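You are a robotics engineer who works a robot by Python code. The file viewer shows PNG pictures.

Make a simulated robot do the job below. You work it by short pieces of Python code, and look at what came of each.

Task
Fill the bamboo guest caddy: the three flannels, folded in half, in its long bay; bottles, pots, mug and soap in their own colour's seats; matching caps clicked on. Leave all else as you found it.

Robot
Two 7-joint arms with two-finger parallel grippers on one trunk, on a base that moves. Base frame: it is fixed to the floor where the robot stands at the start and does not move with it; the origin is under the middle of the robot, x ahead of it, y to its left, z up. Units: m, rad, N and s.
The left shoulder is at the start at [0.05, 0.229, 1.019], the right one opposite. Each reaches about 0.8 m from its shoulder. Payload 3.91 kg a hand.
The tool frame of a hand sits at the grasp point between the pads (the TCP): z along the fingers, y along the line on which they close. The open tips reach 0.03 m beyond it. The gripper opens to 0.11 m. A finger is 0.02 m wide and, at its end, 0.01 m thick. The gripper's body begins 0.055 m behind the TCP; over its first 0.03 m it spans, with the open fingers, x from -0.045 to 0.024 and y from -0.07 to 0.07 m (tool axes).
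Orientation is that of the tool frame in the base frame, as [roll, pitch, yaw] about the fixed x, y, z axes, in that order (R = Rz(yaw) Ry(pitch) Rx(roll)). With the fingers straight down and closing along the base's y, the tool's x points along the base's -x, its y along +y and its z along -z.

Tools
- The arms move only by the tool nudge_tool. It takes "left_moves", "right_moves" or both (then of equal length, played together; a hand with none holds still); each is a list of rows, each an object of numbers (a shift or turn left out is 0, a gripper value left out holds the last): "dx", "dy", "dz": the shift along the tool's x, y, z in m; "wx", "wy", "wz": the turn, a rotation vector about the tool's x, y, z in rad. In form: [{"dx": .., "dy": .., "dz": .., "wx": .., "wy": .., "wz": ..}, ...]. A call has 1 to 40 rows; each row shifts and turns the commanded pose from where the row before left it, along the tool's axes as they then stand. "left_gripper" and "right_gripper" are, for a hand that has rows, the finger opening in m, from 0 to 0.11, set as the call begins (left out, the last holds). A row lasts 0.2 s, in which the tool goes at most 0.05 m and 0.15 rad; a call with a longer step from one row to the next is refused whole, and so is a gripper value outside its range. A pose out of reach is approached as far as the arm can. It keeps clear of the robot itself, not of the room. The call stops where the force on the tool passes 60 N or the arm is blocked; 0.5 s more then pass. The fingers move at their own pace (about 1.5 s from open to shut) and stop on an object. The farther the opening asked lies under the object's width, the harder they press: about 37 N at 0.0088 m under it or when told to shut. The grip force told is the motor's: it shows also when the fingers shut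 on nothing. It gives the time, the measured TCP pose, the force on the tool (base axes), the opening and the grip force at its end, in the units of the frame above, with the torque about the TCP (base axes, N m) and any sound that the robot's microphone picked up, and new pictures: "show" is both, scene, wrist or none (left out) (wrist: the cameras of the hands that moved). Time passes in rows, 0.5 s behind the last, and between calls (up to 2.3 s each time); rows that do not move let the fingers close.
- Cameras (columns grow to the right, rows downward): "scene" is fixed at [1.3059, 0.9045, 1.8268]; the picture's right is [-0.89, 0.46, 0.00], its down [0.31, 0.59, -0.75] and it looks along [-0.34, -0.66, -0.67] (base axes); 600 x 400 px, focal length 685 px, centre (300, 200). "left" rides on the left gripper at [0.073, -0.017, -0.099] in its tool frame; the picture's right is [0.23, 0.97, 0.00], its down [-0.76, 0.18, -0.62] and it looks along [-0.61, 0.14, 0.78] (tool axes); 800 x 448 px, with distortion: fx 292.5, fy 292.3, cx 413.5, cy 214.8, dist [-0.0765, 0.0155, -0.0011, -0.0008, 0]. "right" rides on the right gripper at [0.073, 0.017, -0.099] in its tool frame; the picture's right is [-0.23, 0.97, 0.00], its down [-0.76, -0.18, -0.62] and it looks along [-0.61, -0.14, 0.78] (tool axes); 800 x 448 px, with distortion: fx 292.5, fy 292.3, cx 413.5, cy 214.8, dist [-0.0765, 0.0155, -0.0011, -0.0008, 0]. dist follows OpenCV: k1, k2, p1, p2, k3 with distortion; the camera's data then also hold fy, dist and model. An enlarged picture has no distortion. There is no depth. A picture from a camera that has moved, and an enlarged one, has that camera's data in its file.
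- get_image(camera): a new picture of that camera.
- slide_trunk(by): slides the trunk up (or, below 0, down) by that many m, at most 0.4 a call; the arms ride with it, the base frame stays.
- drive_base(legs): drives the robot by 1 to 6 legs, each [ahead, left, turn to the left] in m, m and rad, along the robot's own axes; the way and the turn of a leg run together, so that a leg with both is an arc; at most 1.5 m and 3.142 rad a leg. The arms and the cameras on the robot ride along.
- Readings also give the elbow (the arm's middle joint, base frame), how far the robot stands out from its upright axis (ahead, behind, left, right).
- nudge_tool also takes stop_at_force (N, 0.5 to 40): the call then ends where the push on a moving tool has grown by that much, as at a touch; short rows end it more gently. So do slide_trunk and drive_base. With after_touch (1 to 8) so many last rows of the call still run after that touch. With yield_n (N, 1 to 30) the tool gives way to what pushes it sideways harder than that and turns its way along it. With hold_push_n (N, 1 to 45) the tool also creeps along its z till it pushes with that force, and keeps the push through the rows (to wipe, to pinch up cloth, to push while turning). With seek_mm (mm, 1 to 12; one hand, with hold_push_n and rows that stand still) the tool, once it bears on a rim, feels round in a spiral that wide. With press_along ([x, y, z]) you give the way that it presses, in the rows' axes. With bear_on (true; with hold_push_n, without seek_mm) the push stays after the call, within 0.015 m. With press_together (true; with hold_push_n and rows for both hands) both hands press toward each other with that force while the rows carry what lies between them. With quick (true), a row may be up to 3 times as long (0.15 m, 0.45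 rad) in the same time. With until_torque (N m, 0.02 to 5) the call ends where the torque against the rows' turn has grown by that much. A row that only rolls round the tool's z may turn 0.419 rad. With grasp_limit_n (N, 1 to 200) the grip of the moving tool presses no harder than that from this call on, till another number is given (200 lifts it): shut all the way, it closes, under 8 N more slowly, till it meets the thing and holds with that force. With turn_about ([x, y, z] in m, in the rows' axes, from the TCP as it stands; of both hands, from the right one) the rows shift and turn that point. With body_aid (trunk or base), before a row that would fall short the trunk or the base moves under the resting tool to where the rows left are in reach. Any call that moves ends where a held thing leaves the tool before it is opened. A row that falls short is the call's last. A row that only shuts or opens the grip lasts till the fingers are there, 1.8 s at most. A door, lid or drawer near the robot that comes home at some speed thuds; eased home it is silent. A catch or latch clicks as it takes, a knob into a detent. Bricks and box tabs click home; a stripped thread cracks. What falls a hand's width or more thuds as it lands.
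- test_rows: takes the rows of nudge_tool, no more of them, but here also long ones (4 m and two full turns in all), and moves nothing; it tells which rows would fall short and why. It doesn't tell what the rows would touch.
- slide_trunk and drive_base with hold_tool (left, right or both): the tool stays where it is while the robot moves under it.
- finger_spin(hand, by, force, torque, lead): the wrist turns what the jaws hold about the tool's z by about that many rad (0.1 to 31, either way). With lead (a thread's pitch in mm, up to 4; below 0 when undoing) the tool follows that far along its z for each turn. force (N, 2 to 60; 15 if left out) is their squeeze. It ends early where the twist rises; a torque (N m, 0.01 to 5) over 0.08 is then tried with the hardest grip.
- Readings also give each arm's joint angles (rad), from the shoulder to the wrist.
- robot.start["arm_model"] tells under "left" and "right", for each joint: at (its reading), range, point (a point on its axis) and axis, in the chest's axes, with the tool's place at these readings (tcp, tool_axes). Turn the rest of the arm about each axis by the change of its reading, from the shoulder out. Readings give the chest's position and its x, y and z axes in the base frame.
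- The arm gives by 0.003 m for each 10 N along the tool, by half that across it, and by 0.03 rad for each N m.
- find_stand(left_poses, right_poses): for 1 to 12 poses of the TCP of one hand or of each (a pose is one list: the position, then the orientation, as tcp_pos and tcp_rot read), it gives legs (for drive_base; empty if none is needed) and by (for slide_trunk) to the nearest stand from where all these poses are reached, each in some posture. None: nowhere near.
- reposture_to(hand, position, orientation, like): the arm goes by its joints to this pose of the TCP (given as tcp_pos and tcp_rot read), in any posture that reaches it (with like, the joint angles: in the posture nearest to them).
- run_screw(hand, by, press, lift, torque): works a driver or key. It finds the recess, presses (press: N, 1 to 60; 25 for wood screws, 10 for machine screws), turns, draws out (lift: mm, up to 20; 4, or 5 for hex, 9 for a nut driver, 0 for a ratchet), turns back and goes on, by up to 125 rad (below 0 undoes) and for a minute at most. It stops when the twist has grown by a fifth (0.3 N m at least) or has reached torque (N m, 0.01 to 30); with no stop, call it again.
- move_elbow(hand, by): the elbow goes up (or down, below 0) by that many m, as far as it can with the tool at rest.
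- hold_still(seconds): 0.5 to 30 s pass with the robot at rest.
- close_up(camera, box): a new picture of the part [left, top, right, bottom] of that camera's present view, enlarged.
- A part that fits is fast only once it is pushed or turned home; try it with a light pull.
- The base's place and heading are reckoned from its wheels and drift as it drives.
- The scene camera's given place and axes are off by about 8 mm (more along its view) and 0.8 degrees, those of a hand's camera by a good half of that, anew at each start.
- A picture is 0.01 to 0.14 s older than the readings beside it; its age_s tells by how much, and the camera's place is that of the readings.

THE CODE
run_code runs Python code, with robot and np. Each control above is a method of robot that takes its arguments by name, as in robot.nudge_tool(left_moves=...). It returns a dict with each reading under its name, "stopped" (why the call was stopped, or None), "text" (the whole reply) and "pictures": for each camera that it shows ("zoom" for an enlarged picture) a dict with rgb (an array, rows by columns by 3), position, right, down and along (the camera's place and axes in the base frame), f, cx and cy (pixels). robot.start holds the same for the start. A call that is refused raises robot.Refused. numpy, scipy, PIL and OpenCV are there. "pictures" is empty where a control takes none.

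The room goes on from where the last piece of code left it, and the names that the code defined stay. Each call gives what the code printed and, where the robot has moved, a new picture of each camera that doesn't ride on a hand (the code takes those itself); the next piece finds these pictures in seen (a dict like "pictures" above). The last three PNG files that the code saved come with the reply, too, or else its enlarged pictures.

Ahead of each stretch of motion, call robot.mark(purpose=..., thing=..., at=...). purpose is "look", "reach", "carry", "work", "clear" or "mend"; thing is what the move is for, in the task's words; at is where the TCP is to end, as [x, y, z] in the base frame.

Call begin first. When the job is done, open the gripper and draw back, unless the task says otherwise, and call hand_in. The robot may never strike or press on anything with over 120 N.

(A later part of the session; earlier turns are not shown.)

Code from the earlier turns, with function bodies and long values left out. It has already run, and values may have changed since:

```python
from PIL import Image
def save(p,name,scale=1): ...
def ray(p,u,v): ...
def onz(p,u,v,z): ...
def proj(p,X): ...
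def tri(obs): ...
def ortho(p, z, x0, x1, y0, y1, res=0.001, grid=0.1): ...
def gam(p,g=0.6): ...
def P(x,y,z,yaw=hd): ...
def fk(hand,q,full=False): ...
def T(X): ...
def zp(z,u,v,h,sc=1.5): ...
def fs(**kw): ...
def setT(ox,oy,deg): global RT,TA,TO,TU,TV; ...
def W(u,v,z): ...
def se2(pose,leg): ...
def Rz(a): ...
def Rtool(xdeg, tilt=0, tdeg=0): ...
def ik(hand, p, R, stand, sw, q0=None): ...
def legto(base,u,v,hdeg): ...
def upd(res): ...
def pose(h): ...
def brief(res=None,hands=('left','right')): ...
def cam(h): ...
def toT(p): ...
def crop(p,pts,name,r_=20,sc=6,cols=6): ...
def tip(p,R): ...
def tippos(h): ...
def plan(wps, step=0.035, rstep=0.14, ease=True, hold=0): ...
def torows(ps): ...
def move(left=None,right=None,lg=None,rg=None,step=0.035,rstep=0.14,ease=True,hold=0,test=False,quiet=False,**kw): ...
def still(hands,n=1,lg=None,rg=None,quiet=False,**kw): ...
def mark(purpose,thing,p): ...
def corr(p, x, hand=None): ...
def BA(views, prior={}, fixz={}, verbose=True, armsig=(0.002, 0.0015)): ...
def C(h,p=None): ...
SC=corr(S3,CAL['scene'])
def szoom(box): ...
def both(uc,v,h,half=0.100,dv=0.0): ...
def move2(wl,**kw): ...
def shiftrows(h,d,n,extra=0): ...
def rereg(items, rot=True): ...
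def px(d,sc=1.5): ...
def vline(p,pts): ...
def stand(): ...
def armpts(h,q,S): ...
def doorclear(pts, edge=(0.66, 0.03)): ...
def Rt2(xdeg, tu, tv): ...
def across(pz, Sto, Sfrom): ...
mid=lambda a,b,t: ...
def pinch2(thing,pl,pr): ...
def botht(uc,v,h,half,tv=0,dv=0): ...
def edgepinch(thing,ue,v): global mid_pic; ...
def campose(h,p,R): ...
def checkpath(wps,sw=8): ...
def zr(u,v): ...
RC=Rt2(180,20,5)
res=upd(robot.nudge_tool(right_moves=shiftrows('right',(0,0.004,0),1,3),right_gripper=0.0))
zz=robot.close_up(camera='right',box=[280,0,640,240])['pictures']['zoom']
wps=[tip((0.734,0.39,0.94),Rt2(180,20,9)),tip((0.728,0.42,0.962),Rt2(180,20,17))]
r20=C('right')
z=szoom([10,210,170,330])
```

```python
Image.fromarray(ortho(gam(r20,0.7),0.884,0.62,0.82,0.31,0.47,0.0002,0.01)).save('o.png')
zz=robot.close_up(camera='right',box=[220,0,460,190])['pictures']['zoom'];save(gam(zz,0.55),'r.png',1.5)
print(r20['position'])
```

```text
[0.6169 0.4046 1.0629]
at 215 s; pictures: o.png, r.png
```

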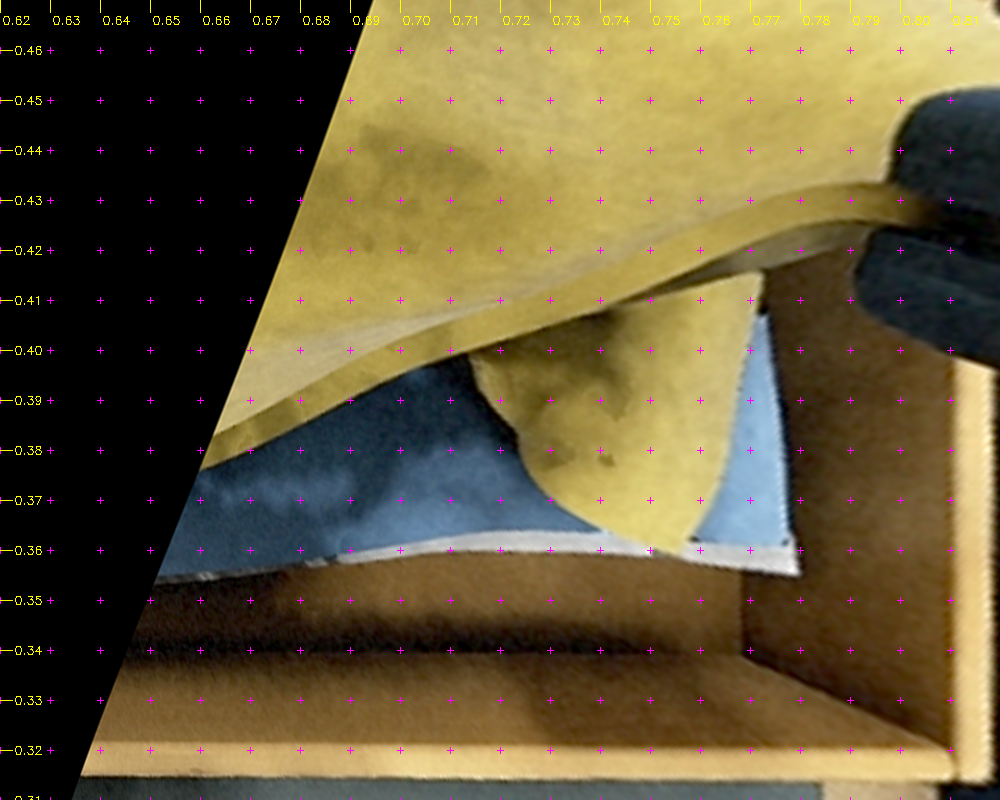

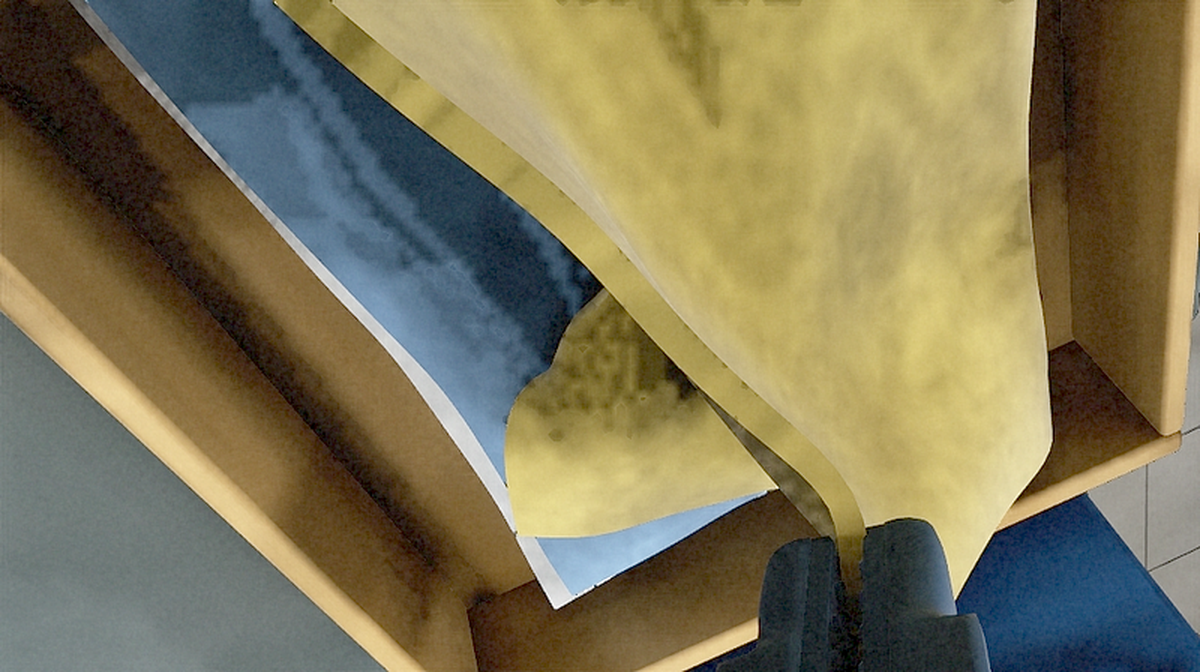

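```python
RC2=Rt2(180,21,11)
wps=[tip((0.738,0.402,0.93),Rt2(180,21,13)),tip((0.746,0.391,0.893),RC2)]
print(checkpath(wps))
move(right=wps,step=0.014,quiet=True)
move(right=[tip((0.746,0.391,0.891),RC2),tip((0.746,0.391,0.889),RC2)],rg=0.028,step=0.001,ease=False)
print(tippos('right'))
zz=robot.close_up(camera='right',box=[300,60,540,240])['pictures']['zoom'];save(gam(zz,0.55),'r.png',1.5)
z=szoom([10,240,110,315]);save(z,'z1.png',2)
```

```text
[np.float64(0.108), np.float64(0.113), np.float64(0.122)]
stopped: None
  | right joints allow a turn about the tool's z of: [4.712, -1.222]
  | stops so far: 2
right p [0.736  0.3857 0.9157] x [-0.934  0.066 -0.35 ] z [ 0.357  0.179 -0.917] w 0.0278 gf 0.0 F [0.4 1.  2.1] M [-0.16  0.17 -0.02] 
    q [1.365, 1.154, -1.948, 0.449, -1.415, 0.974, -1.754] elbow [0.549 0.088 1.173]
base [ 0.1579 -0.2809] 113.0 chest z 1.2091 out [0.46, 0.3, 0.5, 0.82] t 218.1
[0.7467 0.3911 0.8882]
at 218 s; pictures: scene, r.png, z1.png
```

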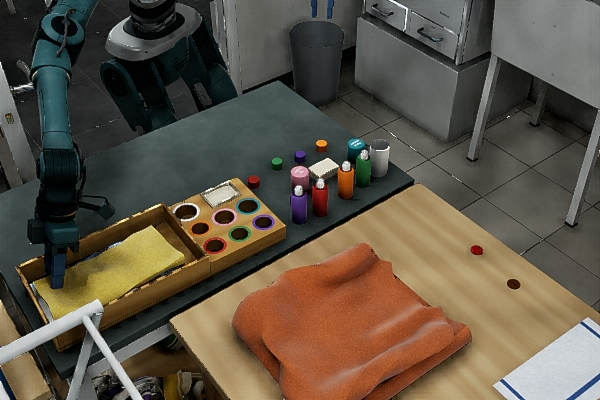

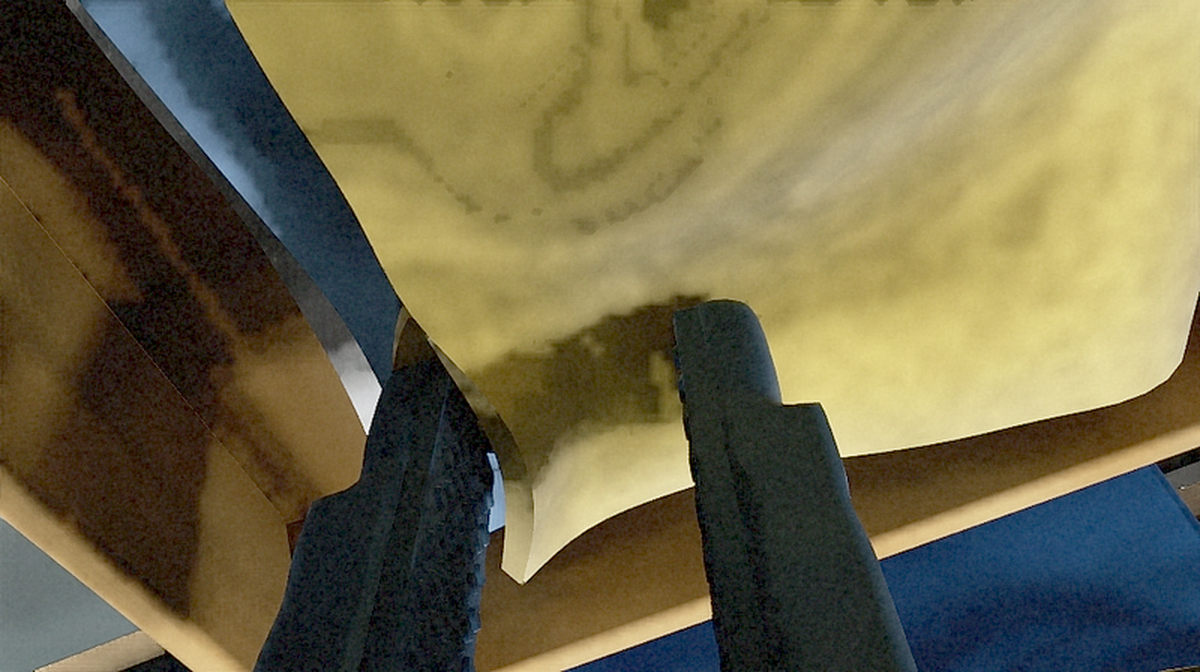

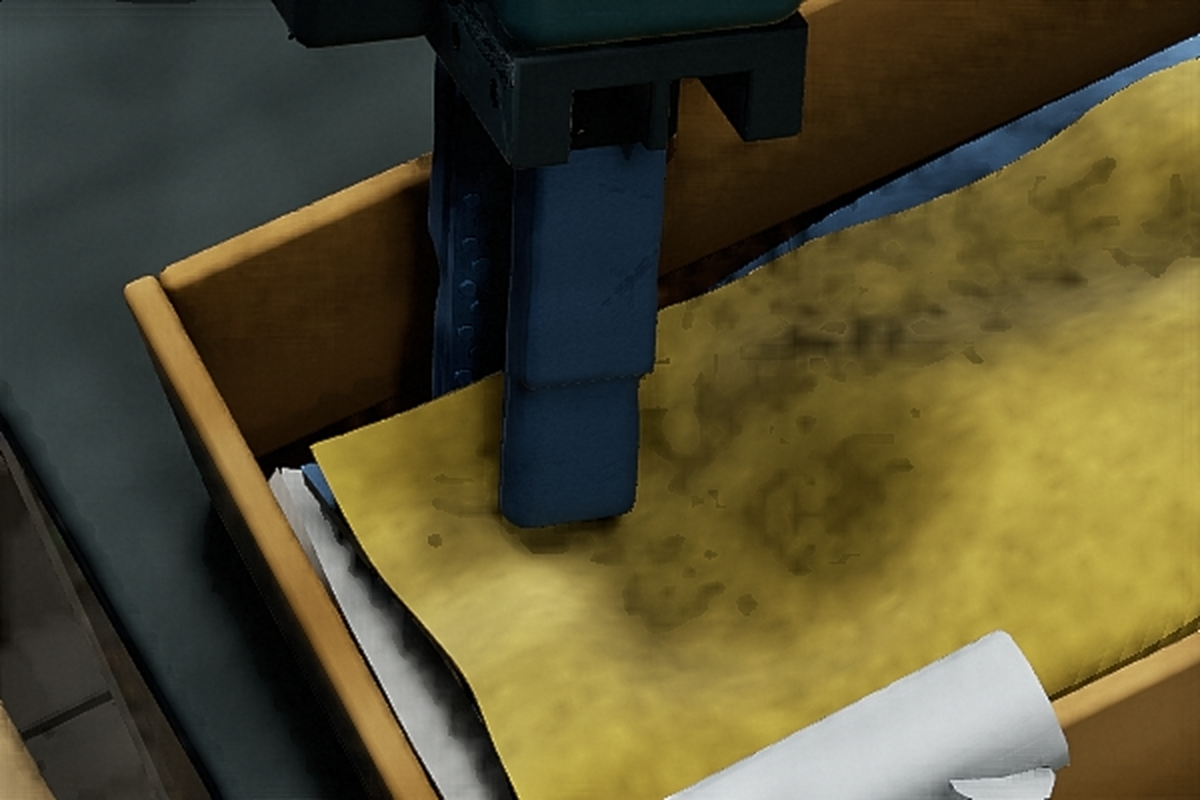

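```python
move(right=[tip((0.745,0.391,0.883),RC2)],step=0.006,quiet=True)
still(('right',),5,hold_push_n=7,bear_on=True);print(tippos('right'))
zz=robot.close_up(camera='right',box=[300,60,540,240])['pictures']['zoom'];save(gam(zz,0.5),'l.png',1.3)
res=upd(robot.nudge_tool(right_moves=shiftrows('right',(0,0.005,0),1,1),right_gripper=0.016,hold_push_n=7,bear_on=True));brief(res,('right',));print(tippos('right'))
zz=robot.close_up(camera='right',box=[300,60,540,240])['pictures']['zoom'];save(gam(zz,0.5),'r.png',1.3)
z=szoom([10,240,110,315]);save(z,'z1.png',1.6)
```

```text
stopped: None
  | right joints allow a turn about the tool's z of: [4.712, -1.222]
  | stops so far: 2
right p [0.7348 0.3864 0.9081] x [-0.934  0.065 -0.35 ] z [ 0.356  0.18  -0.917] w 0.0278 gf 0.0 F [0.4 0.1 4.8] M [-0.18  0.13 -0.03] 
    q [1.326, 1.129, -1.934, 0.407, -1.388, 0.963, -1.773] elbow [0.544 0.092 1.166]
base [ 0.1579 -0.2809] 113.0 chest z 1.2091 out [0.46, 0.3, 0.5, 0.82] t 220.2
[0.7455 0.3918 0.8806]
stopped: None
  | right joints allow a turn about the tool's z of: [4.887, -1.047]
  | stops so far: 2
right p [0.7358 0.391  0.9078] x [-0.934  0.065 -0.35 ] z [ 0.356  0.18  -0.917] w 0.0157 gf 1.5 F [0.4 0.  4.7] M [-0.12  0.15 -0.01] 
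    q [1.279, 1.056, -1.899, 0.257, -1.33, 0.981, -1.861] elbow [0.527 0.103 1.154]
base [ 0.1579 -0.2809] 113.0 chest z 1.2091 out [0.46, 0.3, 0.5, 0.82] t 221.0
[0.7465 0.3964 0.8803]
at 221 s; pictures: scene, l.png, r.png, z1.png
```

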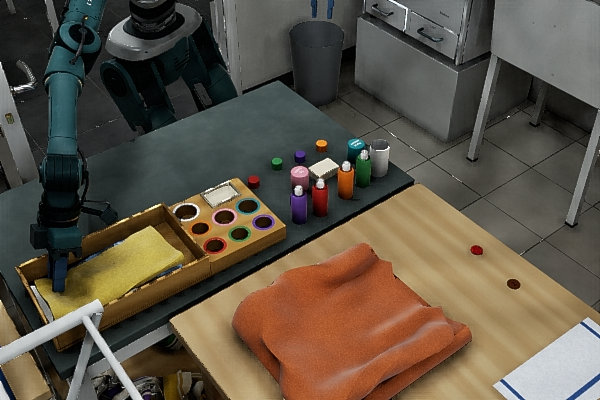

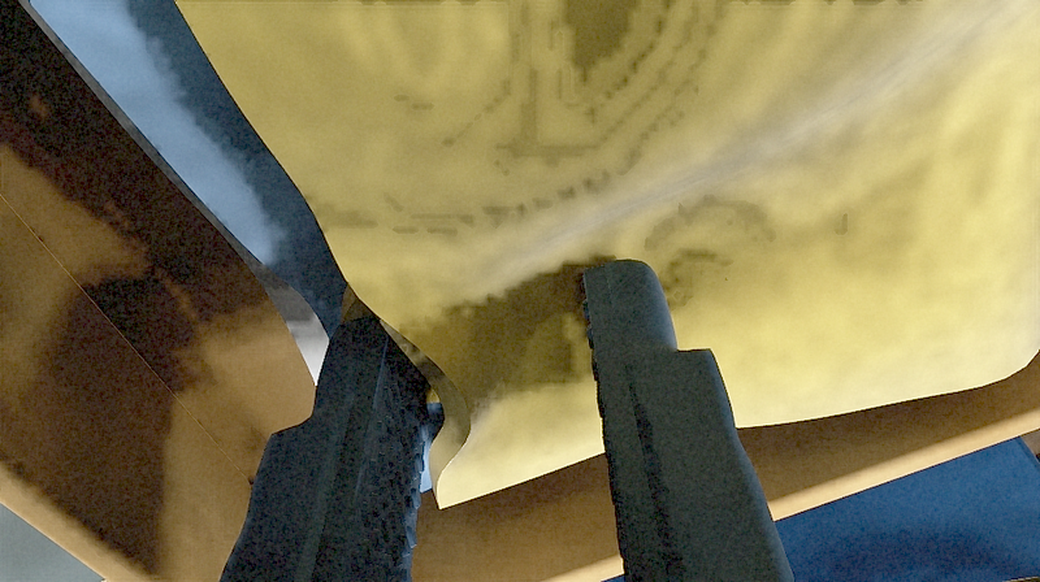

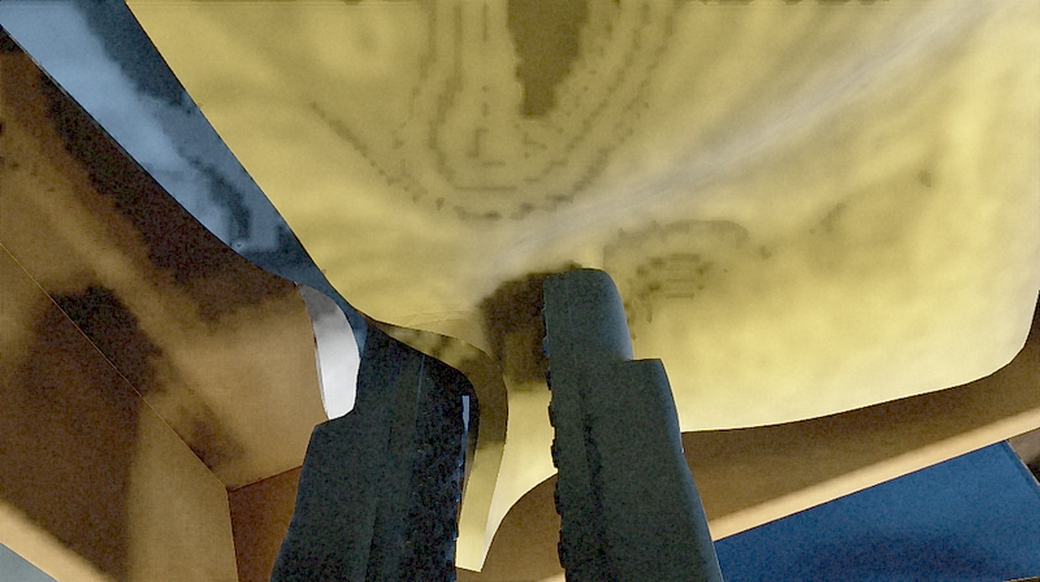

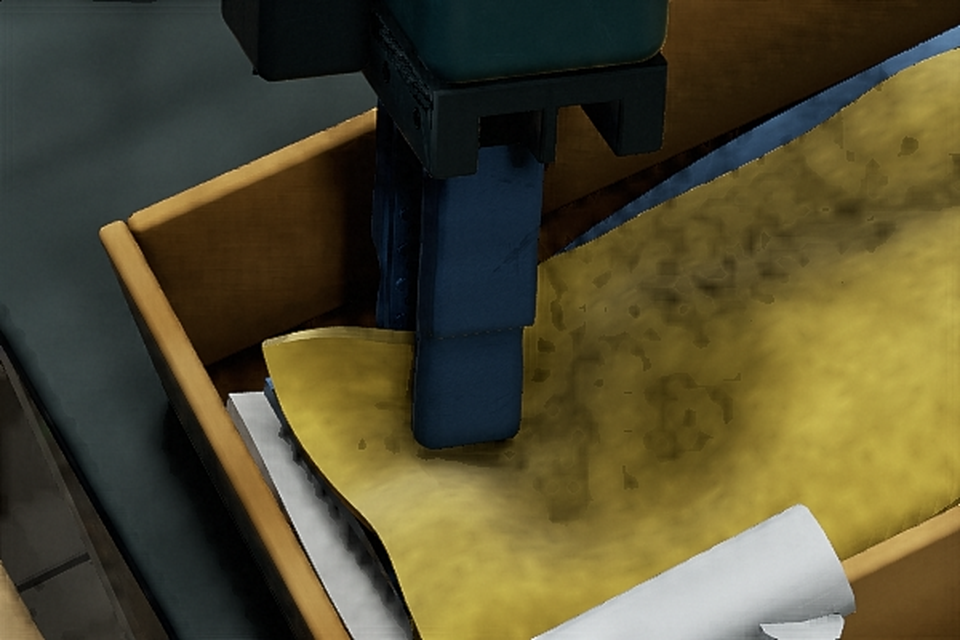

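```python
res=upd(robot.nudge_tool(right_moves=[{'dz':0.0}]*4,right_gripper=0.0,hold_push_n=6));brief(res,('right',));print(tippos('right'))
move(right=[tip((0.745,0.388,0.902),RC2)],step=0.008)
zz=robot.close_up(camera='right',box=[260,30,560,240])['pictures']['zoom'];save(gam(zz,0.5),'r.png',1.5)
z=szoom([10,230,130,320]);save(z,'z1.png',1.8)
```

```text
stopped: None
  | right joints allow a turn about the tool's z of: [4.887, -1.047]
  | stops so far: 2
right p [0.736  0.3924 0.9065] x [-0.934  0.066 -0.35 ] z [ 0.357  0.181 -0.916] w 0.0041 gf 9.1 F [-0.2  1.1  6.5] M [-0.1   0.15 -0.01] 
    q [1.251, 1.019, -1.878, 0.178, -1.302, 0.986, -1.906] elbow [0.517 0.107 1.147]
base [ 0.1579 -0.2809] 113.0 chest z 1.2091 out [0.46, 0.3, 0.5, 0.82] t 226.9
[0.7467 0.3978 0.879 ]
stopped: None
  | right joints allow a turn about the tool's z of: [4.712, -1.222]
  | stops so far: 2
right p [0.7355 0.3819 0.9273] x [-0.934  0.066 -0.351] z [ 0.358  0.179 -0.917] w 0.0038 gf 8.5 F [0.7 1.  1.5] M [-0.14  0.13 -0.02] 
    q [1.435, 1.21, -1.967, 0.552, -1.484, 0.995, -1.7] elbow [0.562 0.079 1.184]
base [ 0.1579 -0.2809] 113.0 chest z 1.2091 out [0.46, 0.3, 0.5, 0.82] t 228.4
at 228 s; pictures: scene, r.png, z1.png
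```

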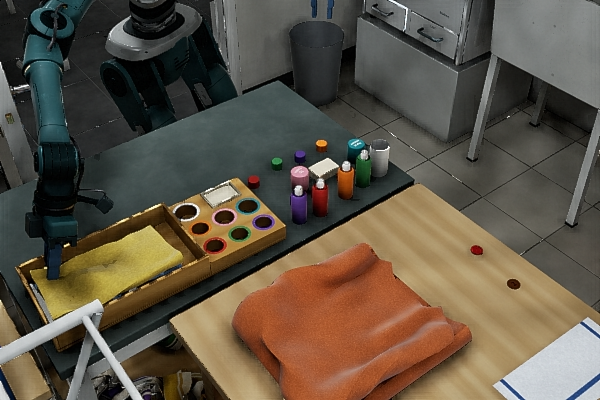

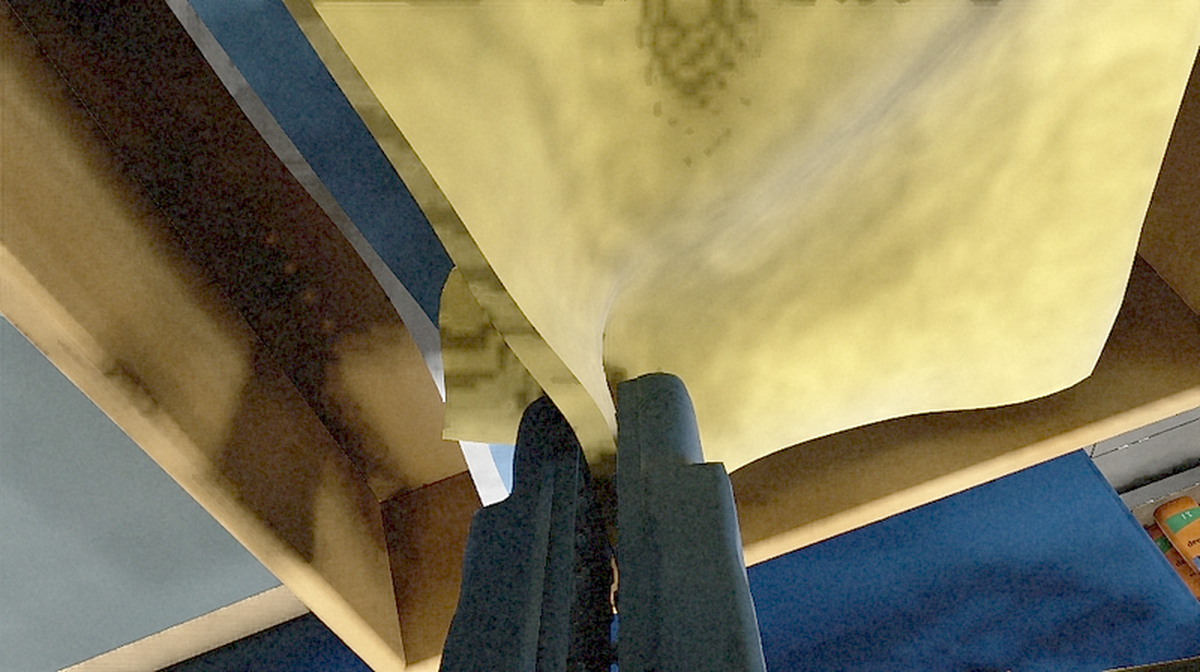

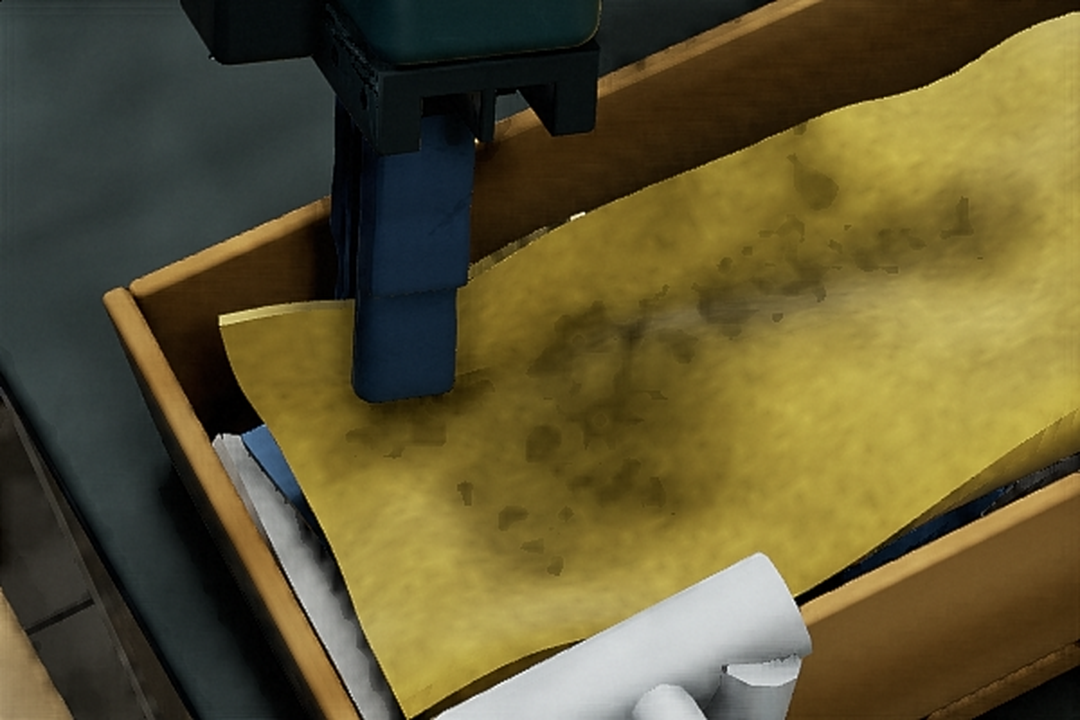

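```python
wps=[tip((0.728,0.403,0.943),Rt2(185,20,13)),tip((0.692,0.435,0.963),Rt2(197,16,17)),tip((0.66,0.458,0.945),Rt2(210,12,21)),tip((0.643,0.468,0.915),Rt2(215,11,23))]
print(checkpath(wps))
mark('mend','yellow flannel',wps[-1][0])
move(right=wps,step=0.015)
r21=C('right');save(gam(r21,0.7),'r.png',1.5)
z=szoom([10,210,170,330]);save(z,'z1.png',2)
```

```text
[np.float64(0.11), np.float64(0.104), np.float64(0.124), np.float64(0.138), np.float64(0.142)]
stopped: None
  | right joints allow a turn about the tool's z of: [5.236, -0.698]
  | stops so far: 2
right p [0.6374 0.4572 0.9417] x [-0.805 -0.463 -0.37 ] z [ 0.194  0.383 -0.903] w 0.0038 gf 8.3 F [0.4 1.3 0.9] M [-0.21  0.02 -0.03] 
    q [1.445, 1.112, -1.847, 0.586, -1.443, 0.895, -2.213] elbow [0.537 0.099 1.184]
base [ 0.1579 -0.2809] 113.0 chest z 1.2091 out [0.53, 0.3, 0.5, 0.76] t 231.5
at 232 s; pictures: scene, r.png, z1.png
```

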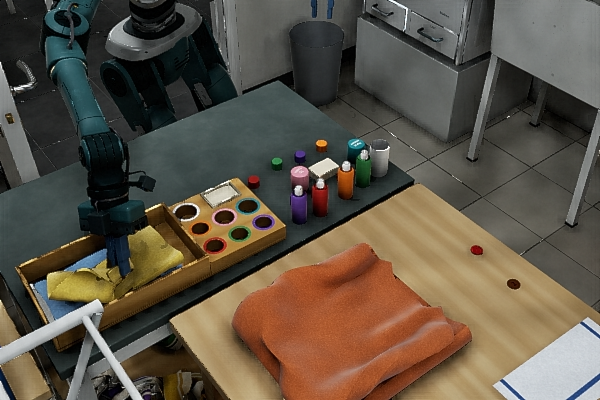

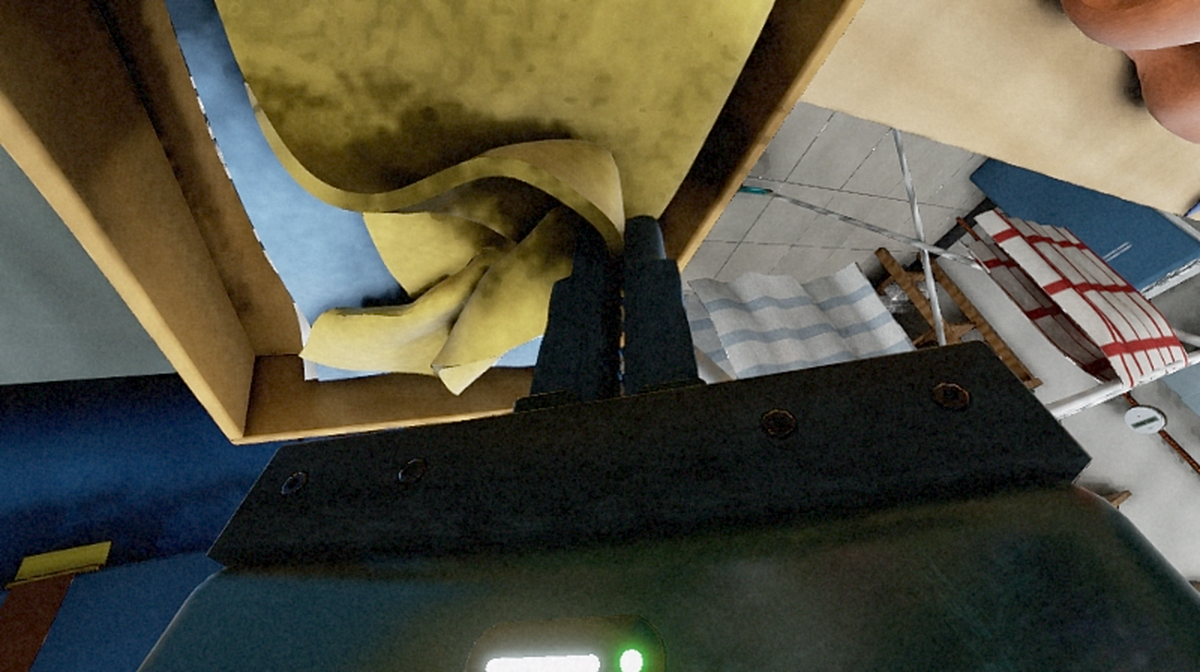

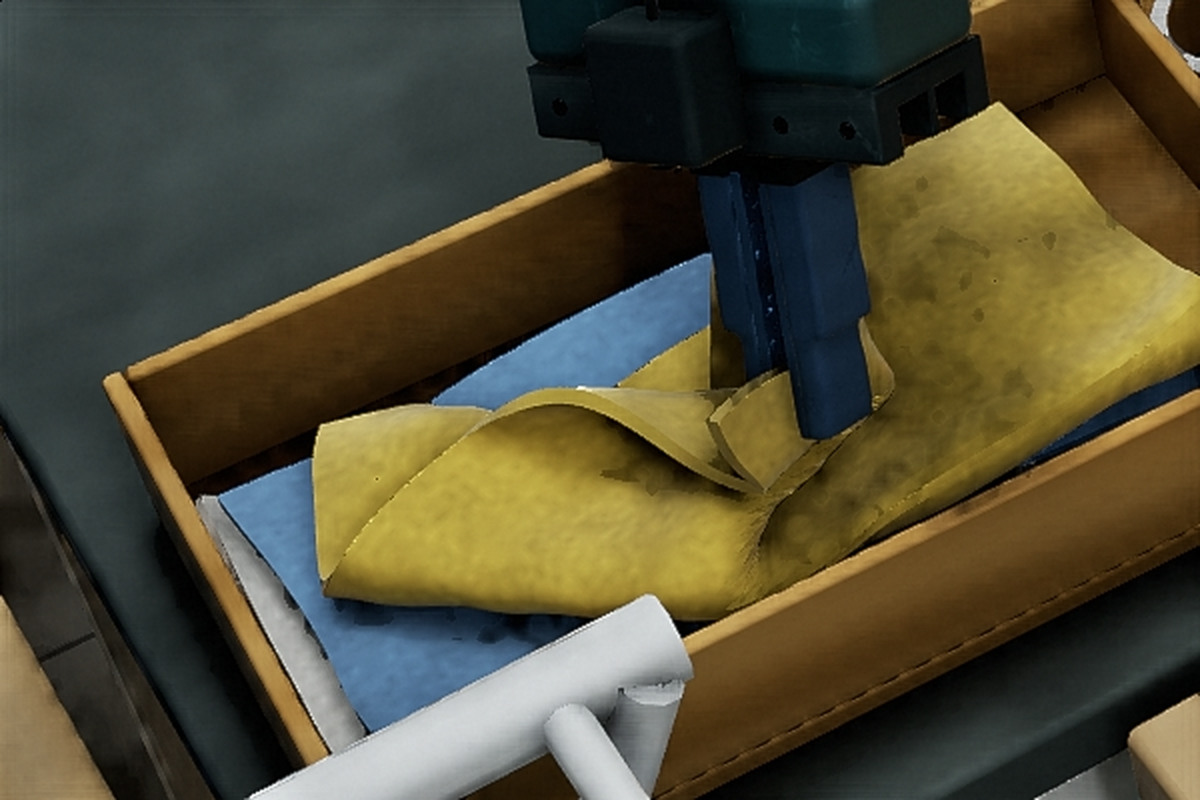

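```python
print(tippos('right'), tippos('left'), stand())
```

```text
[0.6432 0.4687 0.9146] [-0.1239  0.0365  1.0004] (np.float64(0.15900177799961976), np.float64(-0.2832865064986609), np.float64(113.16758387992499), np.float64(1.2091))
at 232 s; pictures: none, as the robot has not moved
```

```python
r22=C('right');save(r22,'a.png',1.5)
pts=proj(SC,np.array([[0.47,0.28,0.86],[0.82,0.28,0.86],[0.82,0.55,0.86],[0.47,0.55,0.86],[0.64,0.47,0.96]]))
print(pts)
z=szoom([pts[:,0].min()-5,pts[:,1].min()-10,pts[:,0].max()+5,pts[:,1].max()+5]);save(z,'b.png')
Image.fromarray(ortho(r22,0.885,0.46,0.84,0.30,0.55,0.0004,0.05)).save('c.png')
```

```text
[[165.8829 200.8769]
 [  0.8639 274.3462]
 [ 51.7604 372.5072]
 [232.1395 278.3076]
 [120.1866 255.8223]]
Traceback (most recent call last):
  File "code91", line 4, in <module>
    z=szoom([pts[:,0].min()-5,pts[:,1].min()-10,pts[:,0].max()+5,pts[:,1].max()+5]);save(z,'b.png')
  File "code19", line 7, in szoom
    z=robot.close_up(camera='scene',box=[int(b) for b in box])['pictures']['zoom'];q=dict(z)
      ~~~~~~~~~~~~~~^^^^^^^^^^^^^^^^^^^^^^^^^^^^^^^^^^^^^^^^^^
Refused: -4 is not a number from 0 to 600
at 232 s; pictures: a.png
```

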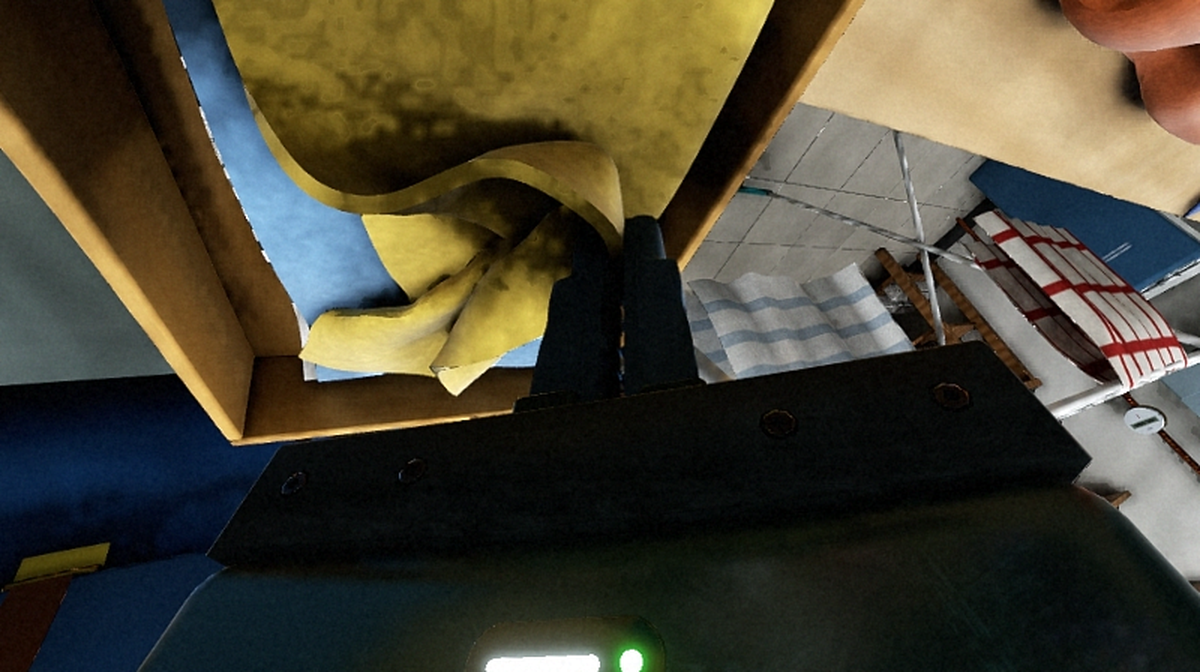

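```python
z=szoom([20,210,220,360]);save(z,'b.png')
Image.fromarray(ortho(r22,0.885,0.46,0.84,0.30,0.55,0.0004,0.05)).save('c.png')
sc=robot.get_image(camera='scene')['pictures']['scene'];save(sc,'a.png',2)
```

```text
at 232 s; pictures: b.png, c.png, a.png
```

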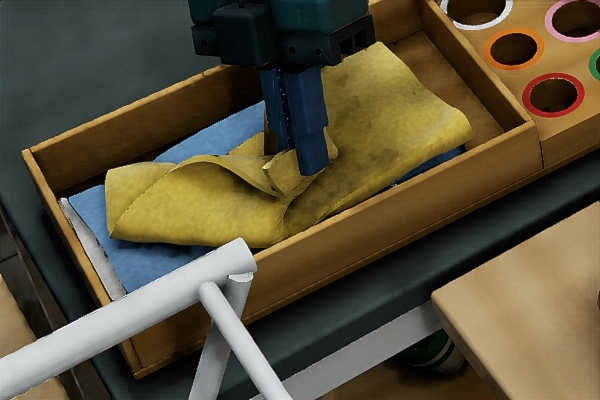

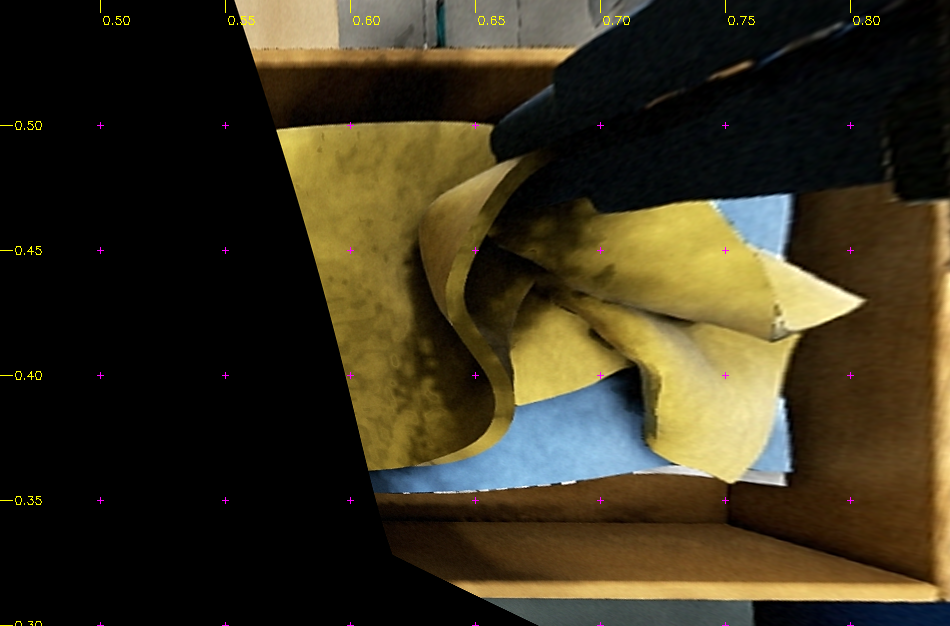

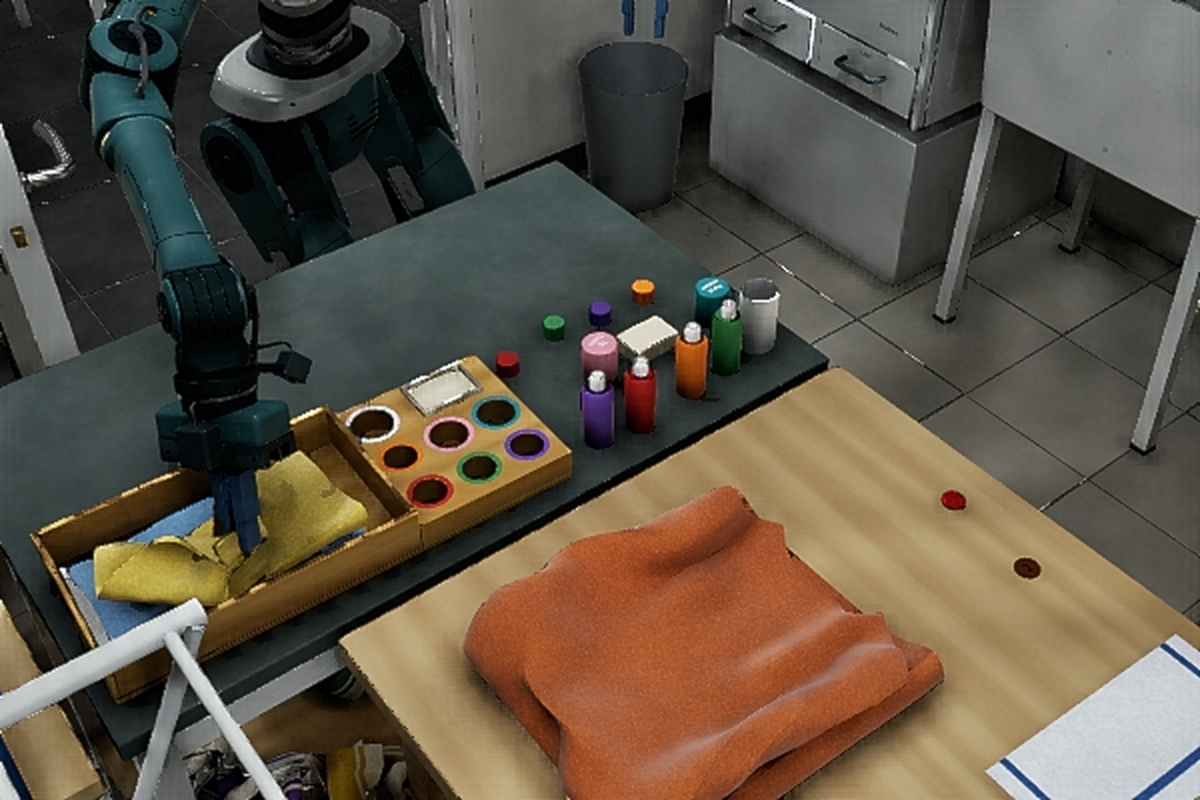

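```python
zz=robot.close_up(camera='right',box=[180,80,440,280])['pictures']['zoom']
Image.fromarray(gam(zz['rgb'],0.7) if False else (255*(zz['rgb']/255.)**0.7).astype(np.uint8)).resize((1200,int(1200*zz['rgb'].shape[0]/zz['rgb'].shape[1])),Image.LANCZOS).save('a.png')
z2=szoom([40,245,145,315]);Image.fromarray((255*(z2['rgb']/255.)**0.8).astype(np.uint8)).resize((1200,800),Image.LANCZOS).save('b.png')
Image.fromarray(ortho(z,0.885,0.46,0.84,0.30,0.55,0.0004,0.05)).save('c.png')
```

```text
at 232 s; pictures: a.png, b.png, c.png
```

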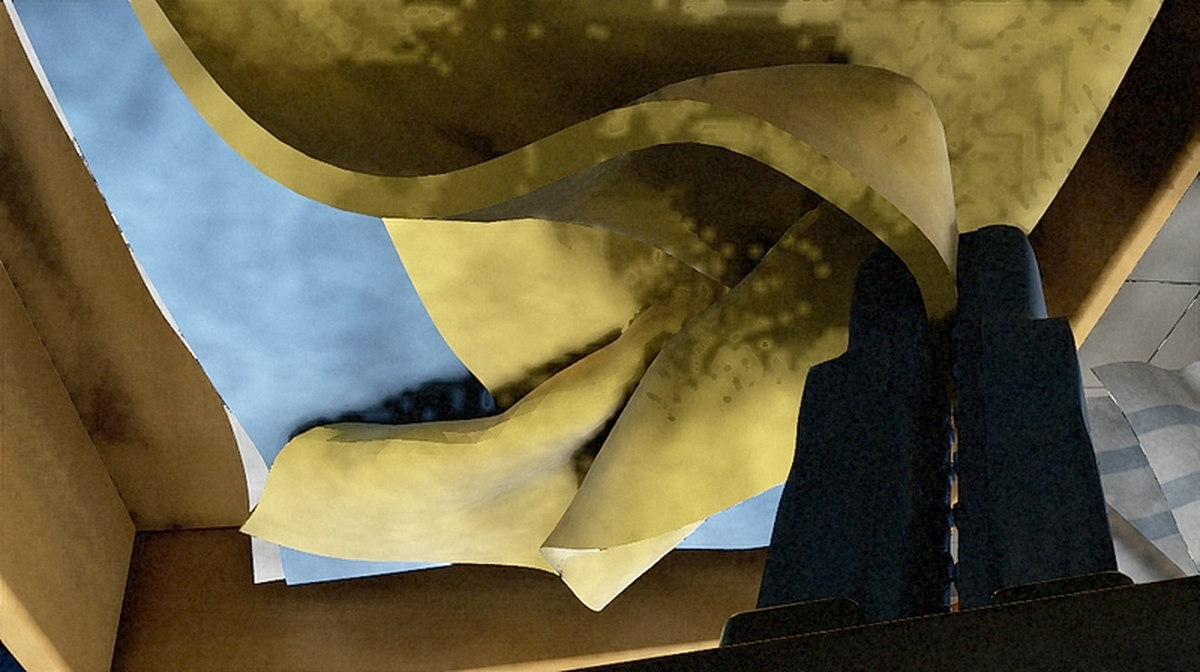

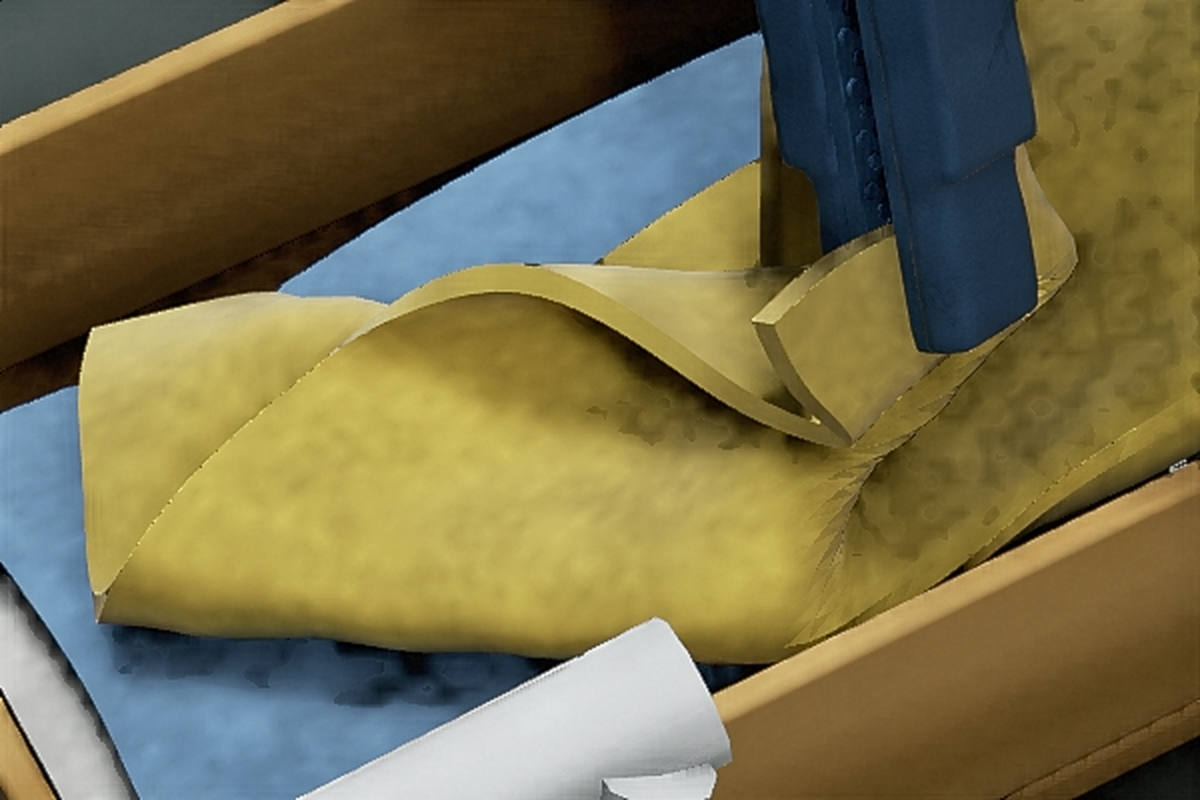

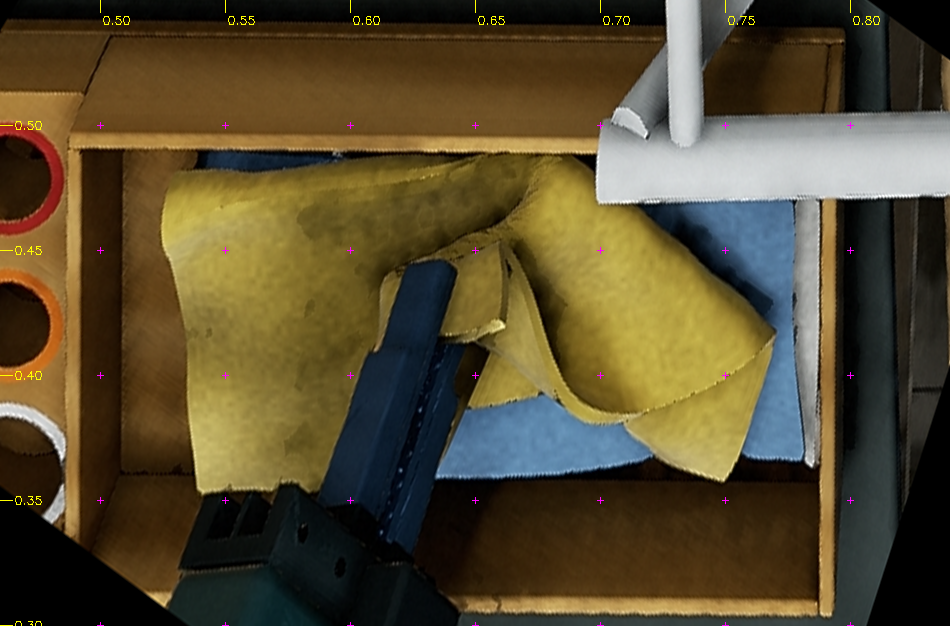

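```python
wps=[tip((0.662,0.462,0.945),Rt2(210,12,21)),tip((0.695,0.458,0.958),Rt2(197,16,19)),tip((0.730,0.447,0.943),Rt2(185,19,17)),tip((0.744,0.431,0.906),Rt2(180,21,16))]
move(right=wps,step=0.02,test=True)
print(checkpath(wps))
```

```text
9 rows: right hand would fall short: row 5, 6 (row 5: the arm is stretched; short by 0.004 m and 0.017 rad; the last pose is in reach with the trunk moved by -0.05 m; with body_aid the robot looks for a place from which the rows are in reach)
[np.float64(0.144), np.float64(0.147), np.float64(0.193), np.float64(0.182), np.float64(0.18)]
at 232 s; pictures: scene
```

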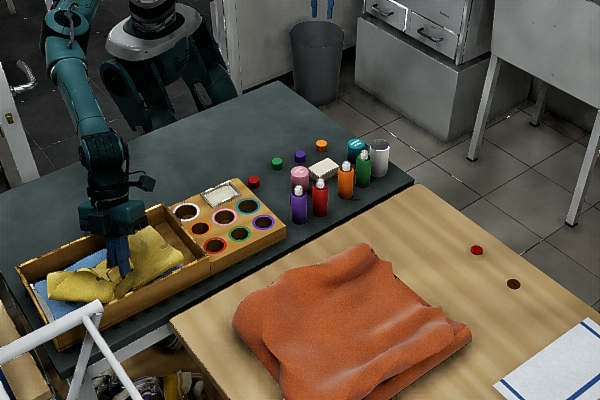

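```python
RC3=Rt2(180,22,19)
wps=[tip((0.662,0.462,0.945),Rt2(210,13,22)),tip((0.695,0.457,0.956),Rt2(197,18,22)),tip((0.730,0.446,0.941),Rt2(185,21,21)),tip((0.744,0.431,0.906),RC3)]
print(checkpath(wps))
mark('mend','yellow flannel',wps[-1][0])
move(right=wps,step=0.02)
r23=C('right');save(r23,'a.png',1.5)
z=szoom([20,210,220,360]);save(z,'b.png')
Image.fromarray(np.vstack([ortho(r23,0.885,0.48,0.84,0.32,0.53,0.0004,0.05),ortho(z,0.885,0.48,0.84,0.32,0.53,0.0004,0.05)])).save('c.png')
```

```text
[np.float64(0.144), np.float64(0.134), np.float64(0.136), np.float64(0.149), np.float64(0.156)]
stopped: None
  | right joints allow a turn about the tool's z of: [4.712, -1.222]
  | stops so far: 2
right p [0.7326 0.422  0.9319] x [-0.928  0.119 -0.353] z [ 0.373  0.298 -0.879] w 0.0038 gf 8.2 F [0.8 1.1 1.5] M [-0.2   0.14  0.02] 
    q [1.318, 1.056, -1.819, 0.265, -1.426, 0.901, -1.803] elbow [0.525 0.105 1.162]
base [ 0.1579 -0.2808] 113.0 chest z 1.209 out [0.48, 0.3, 0.5, 0.83] t 233.7
at 234 s; pictures: scene, a.png, b.png, c.png
```

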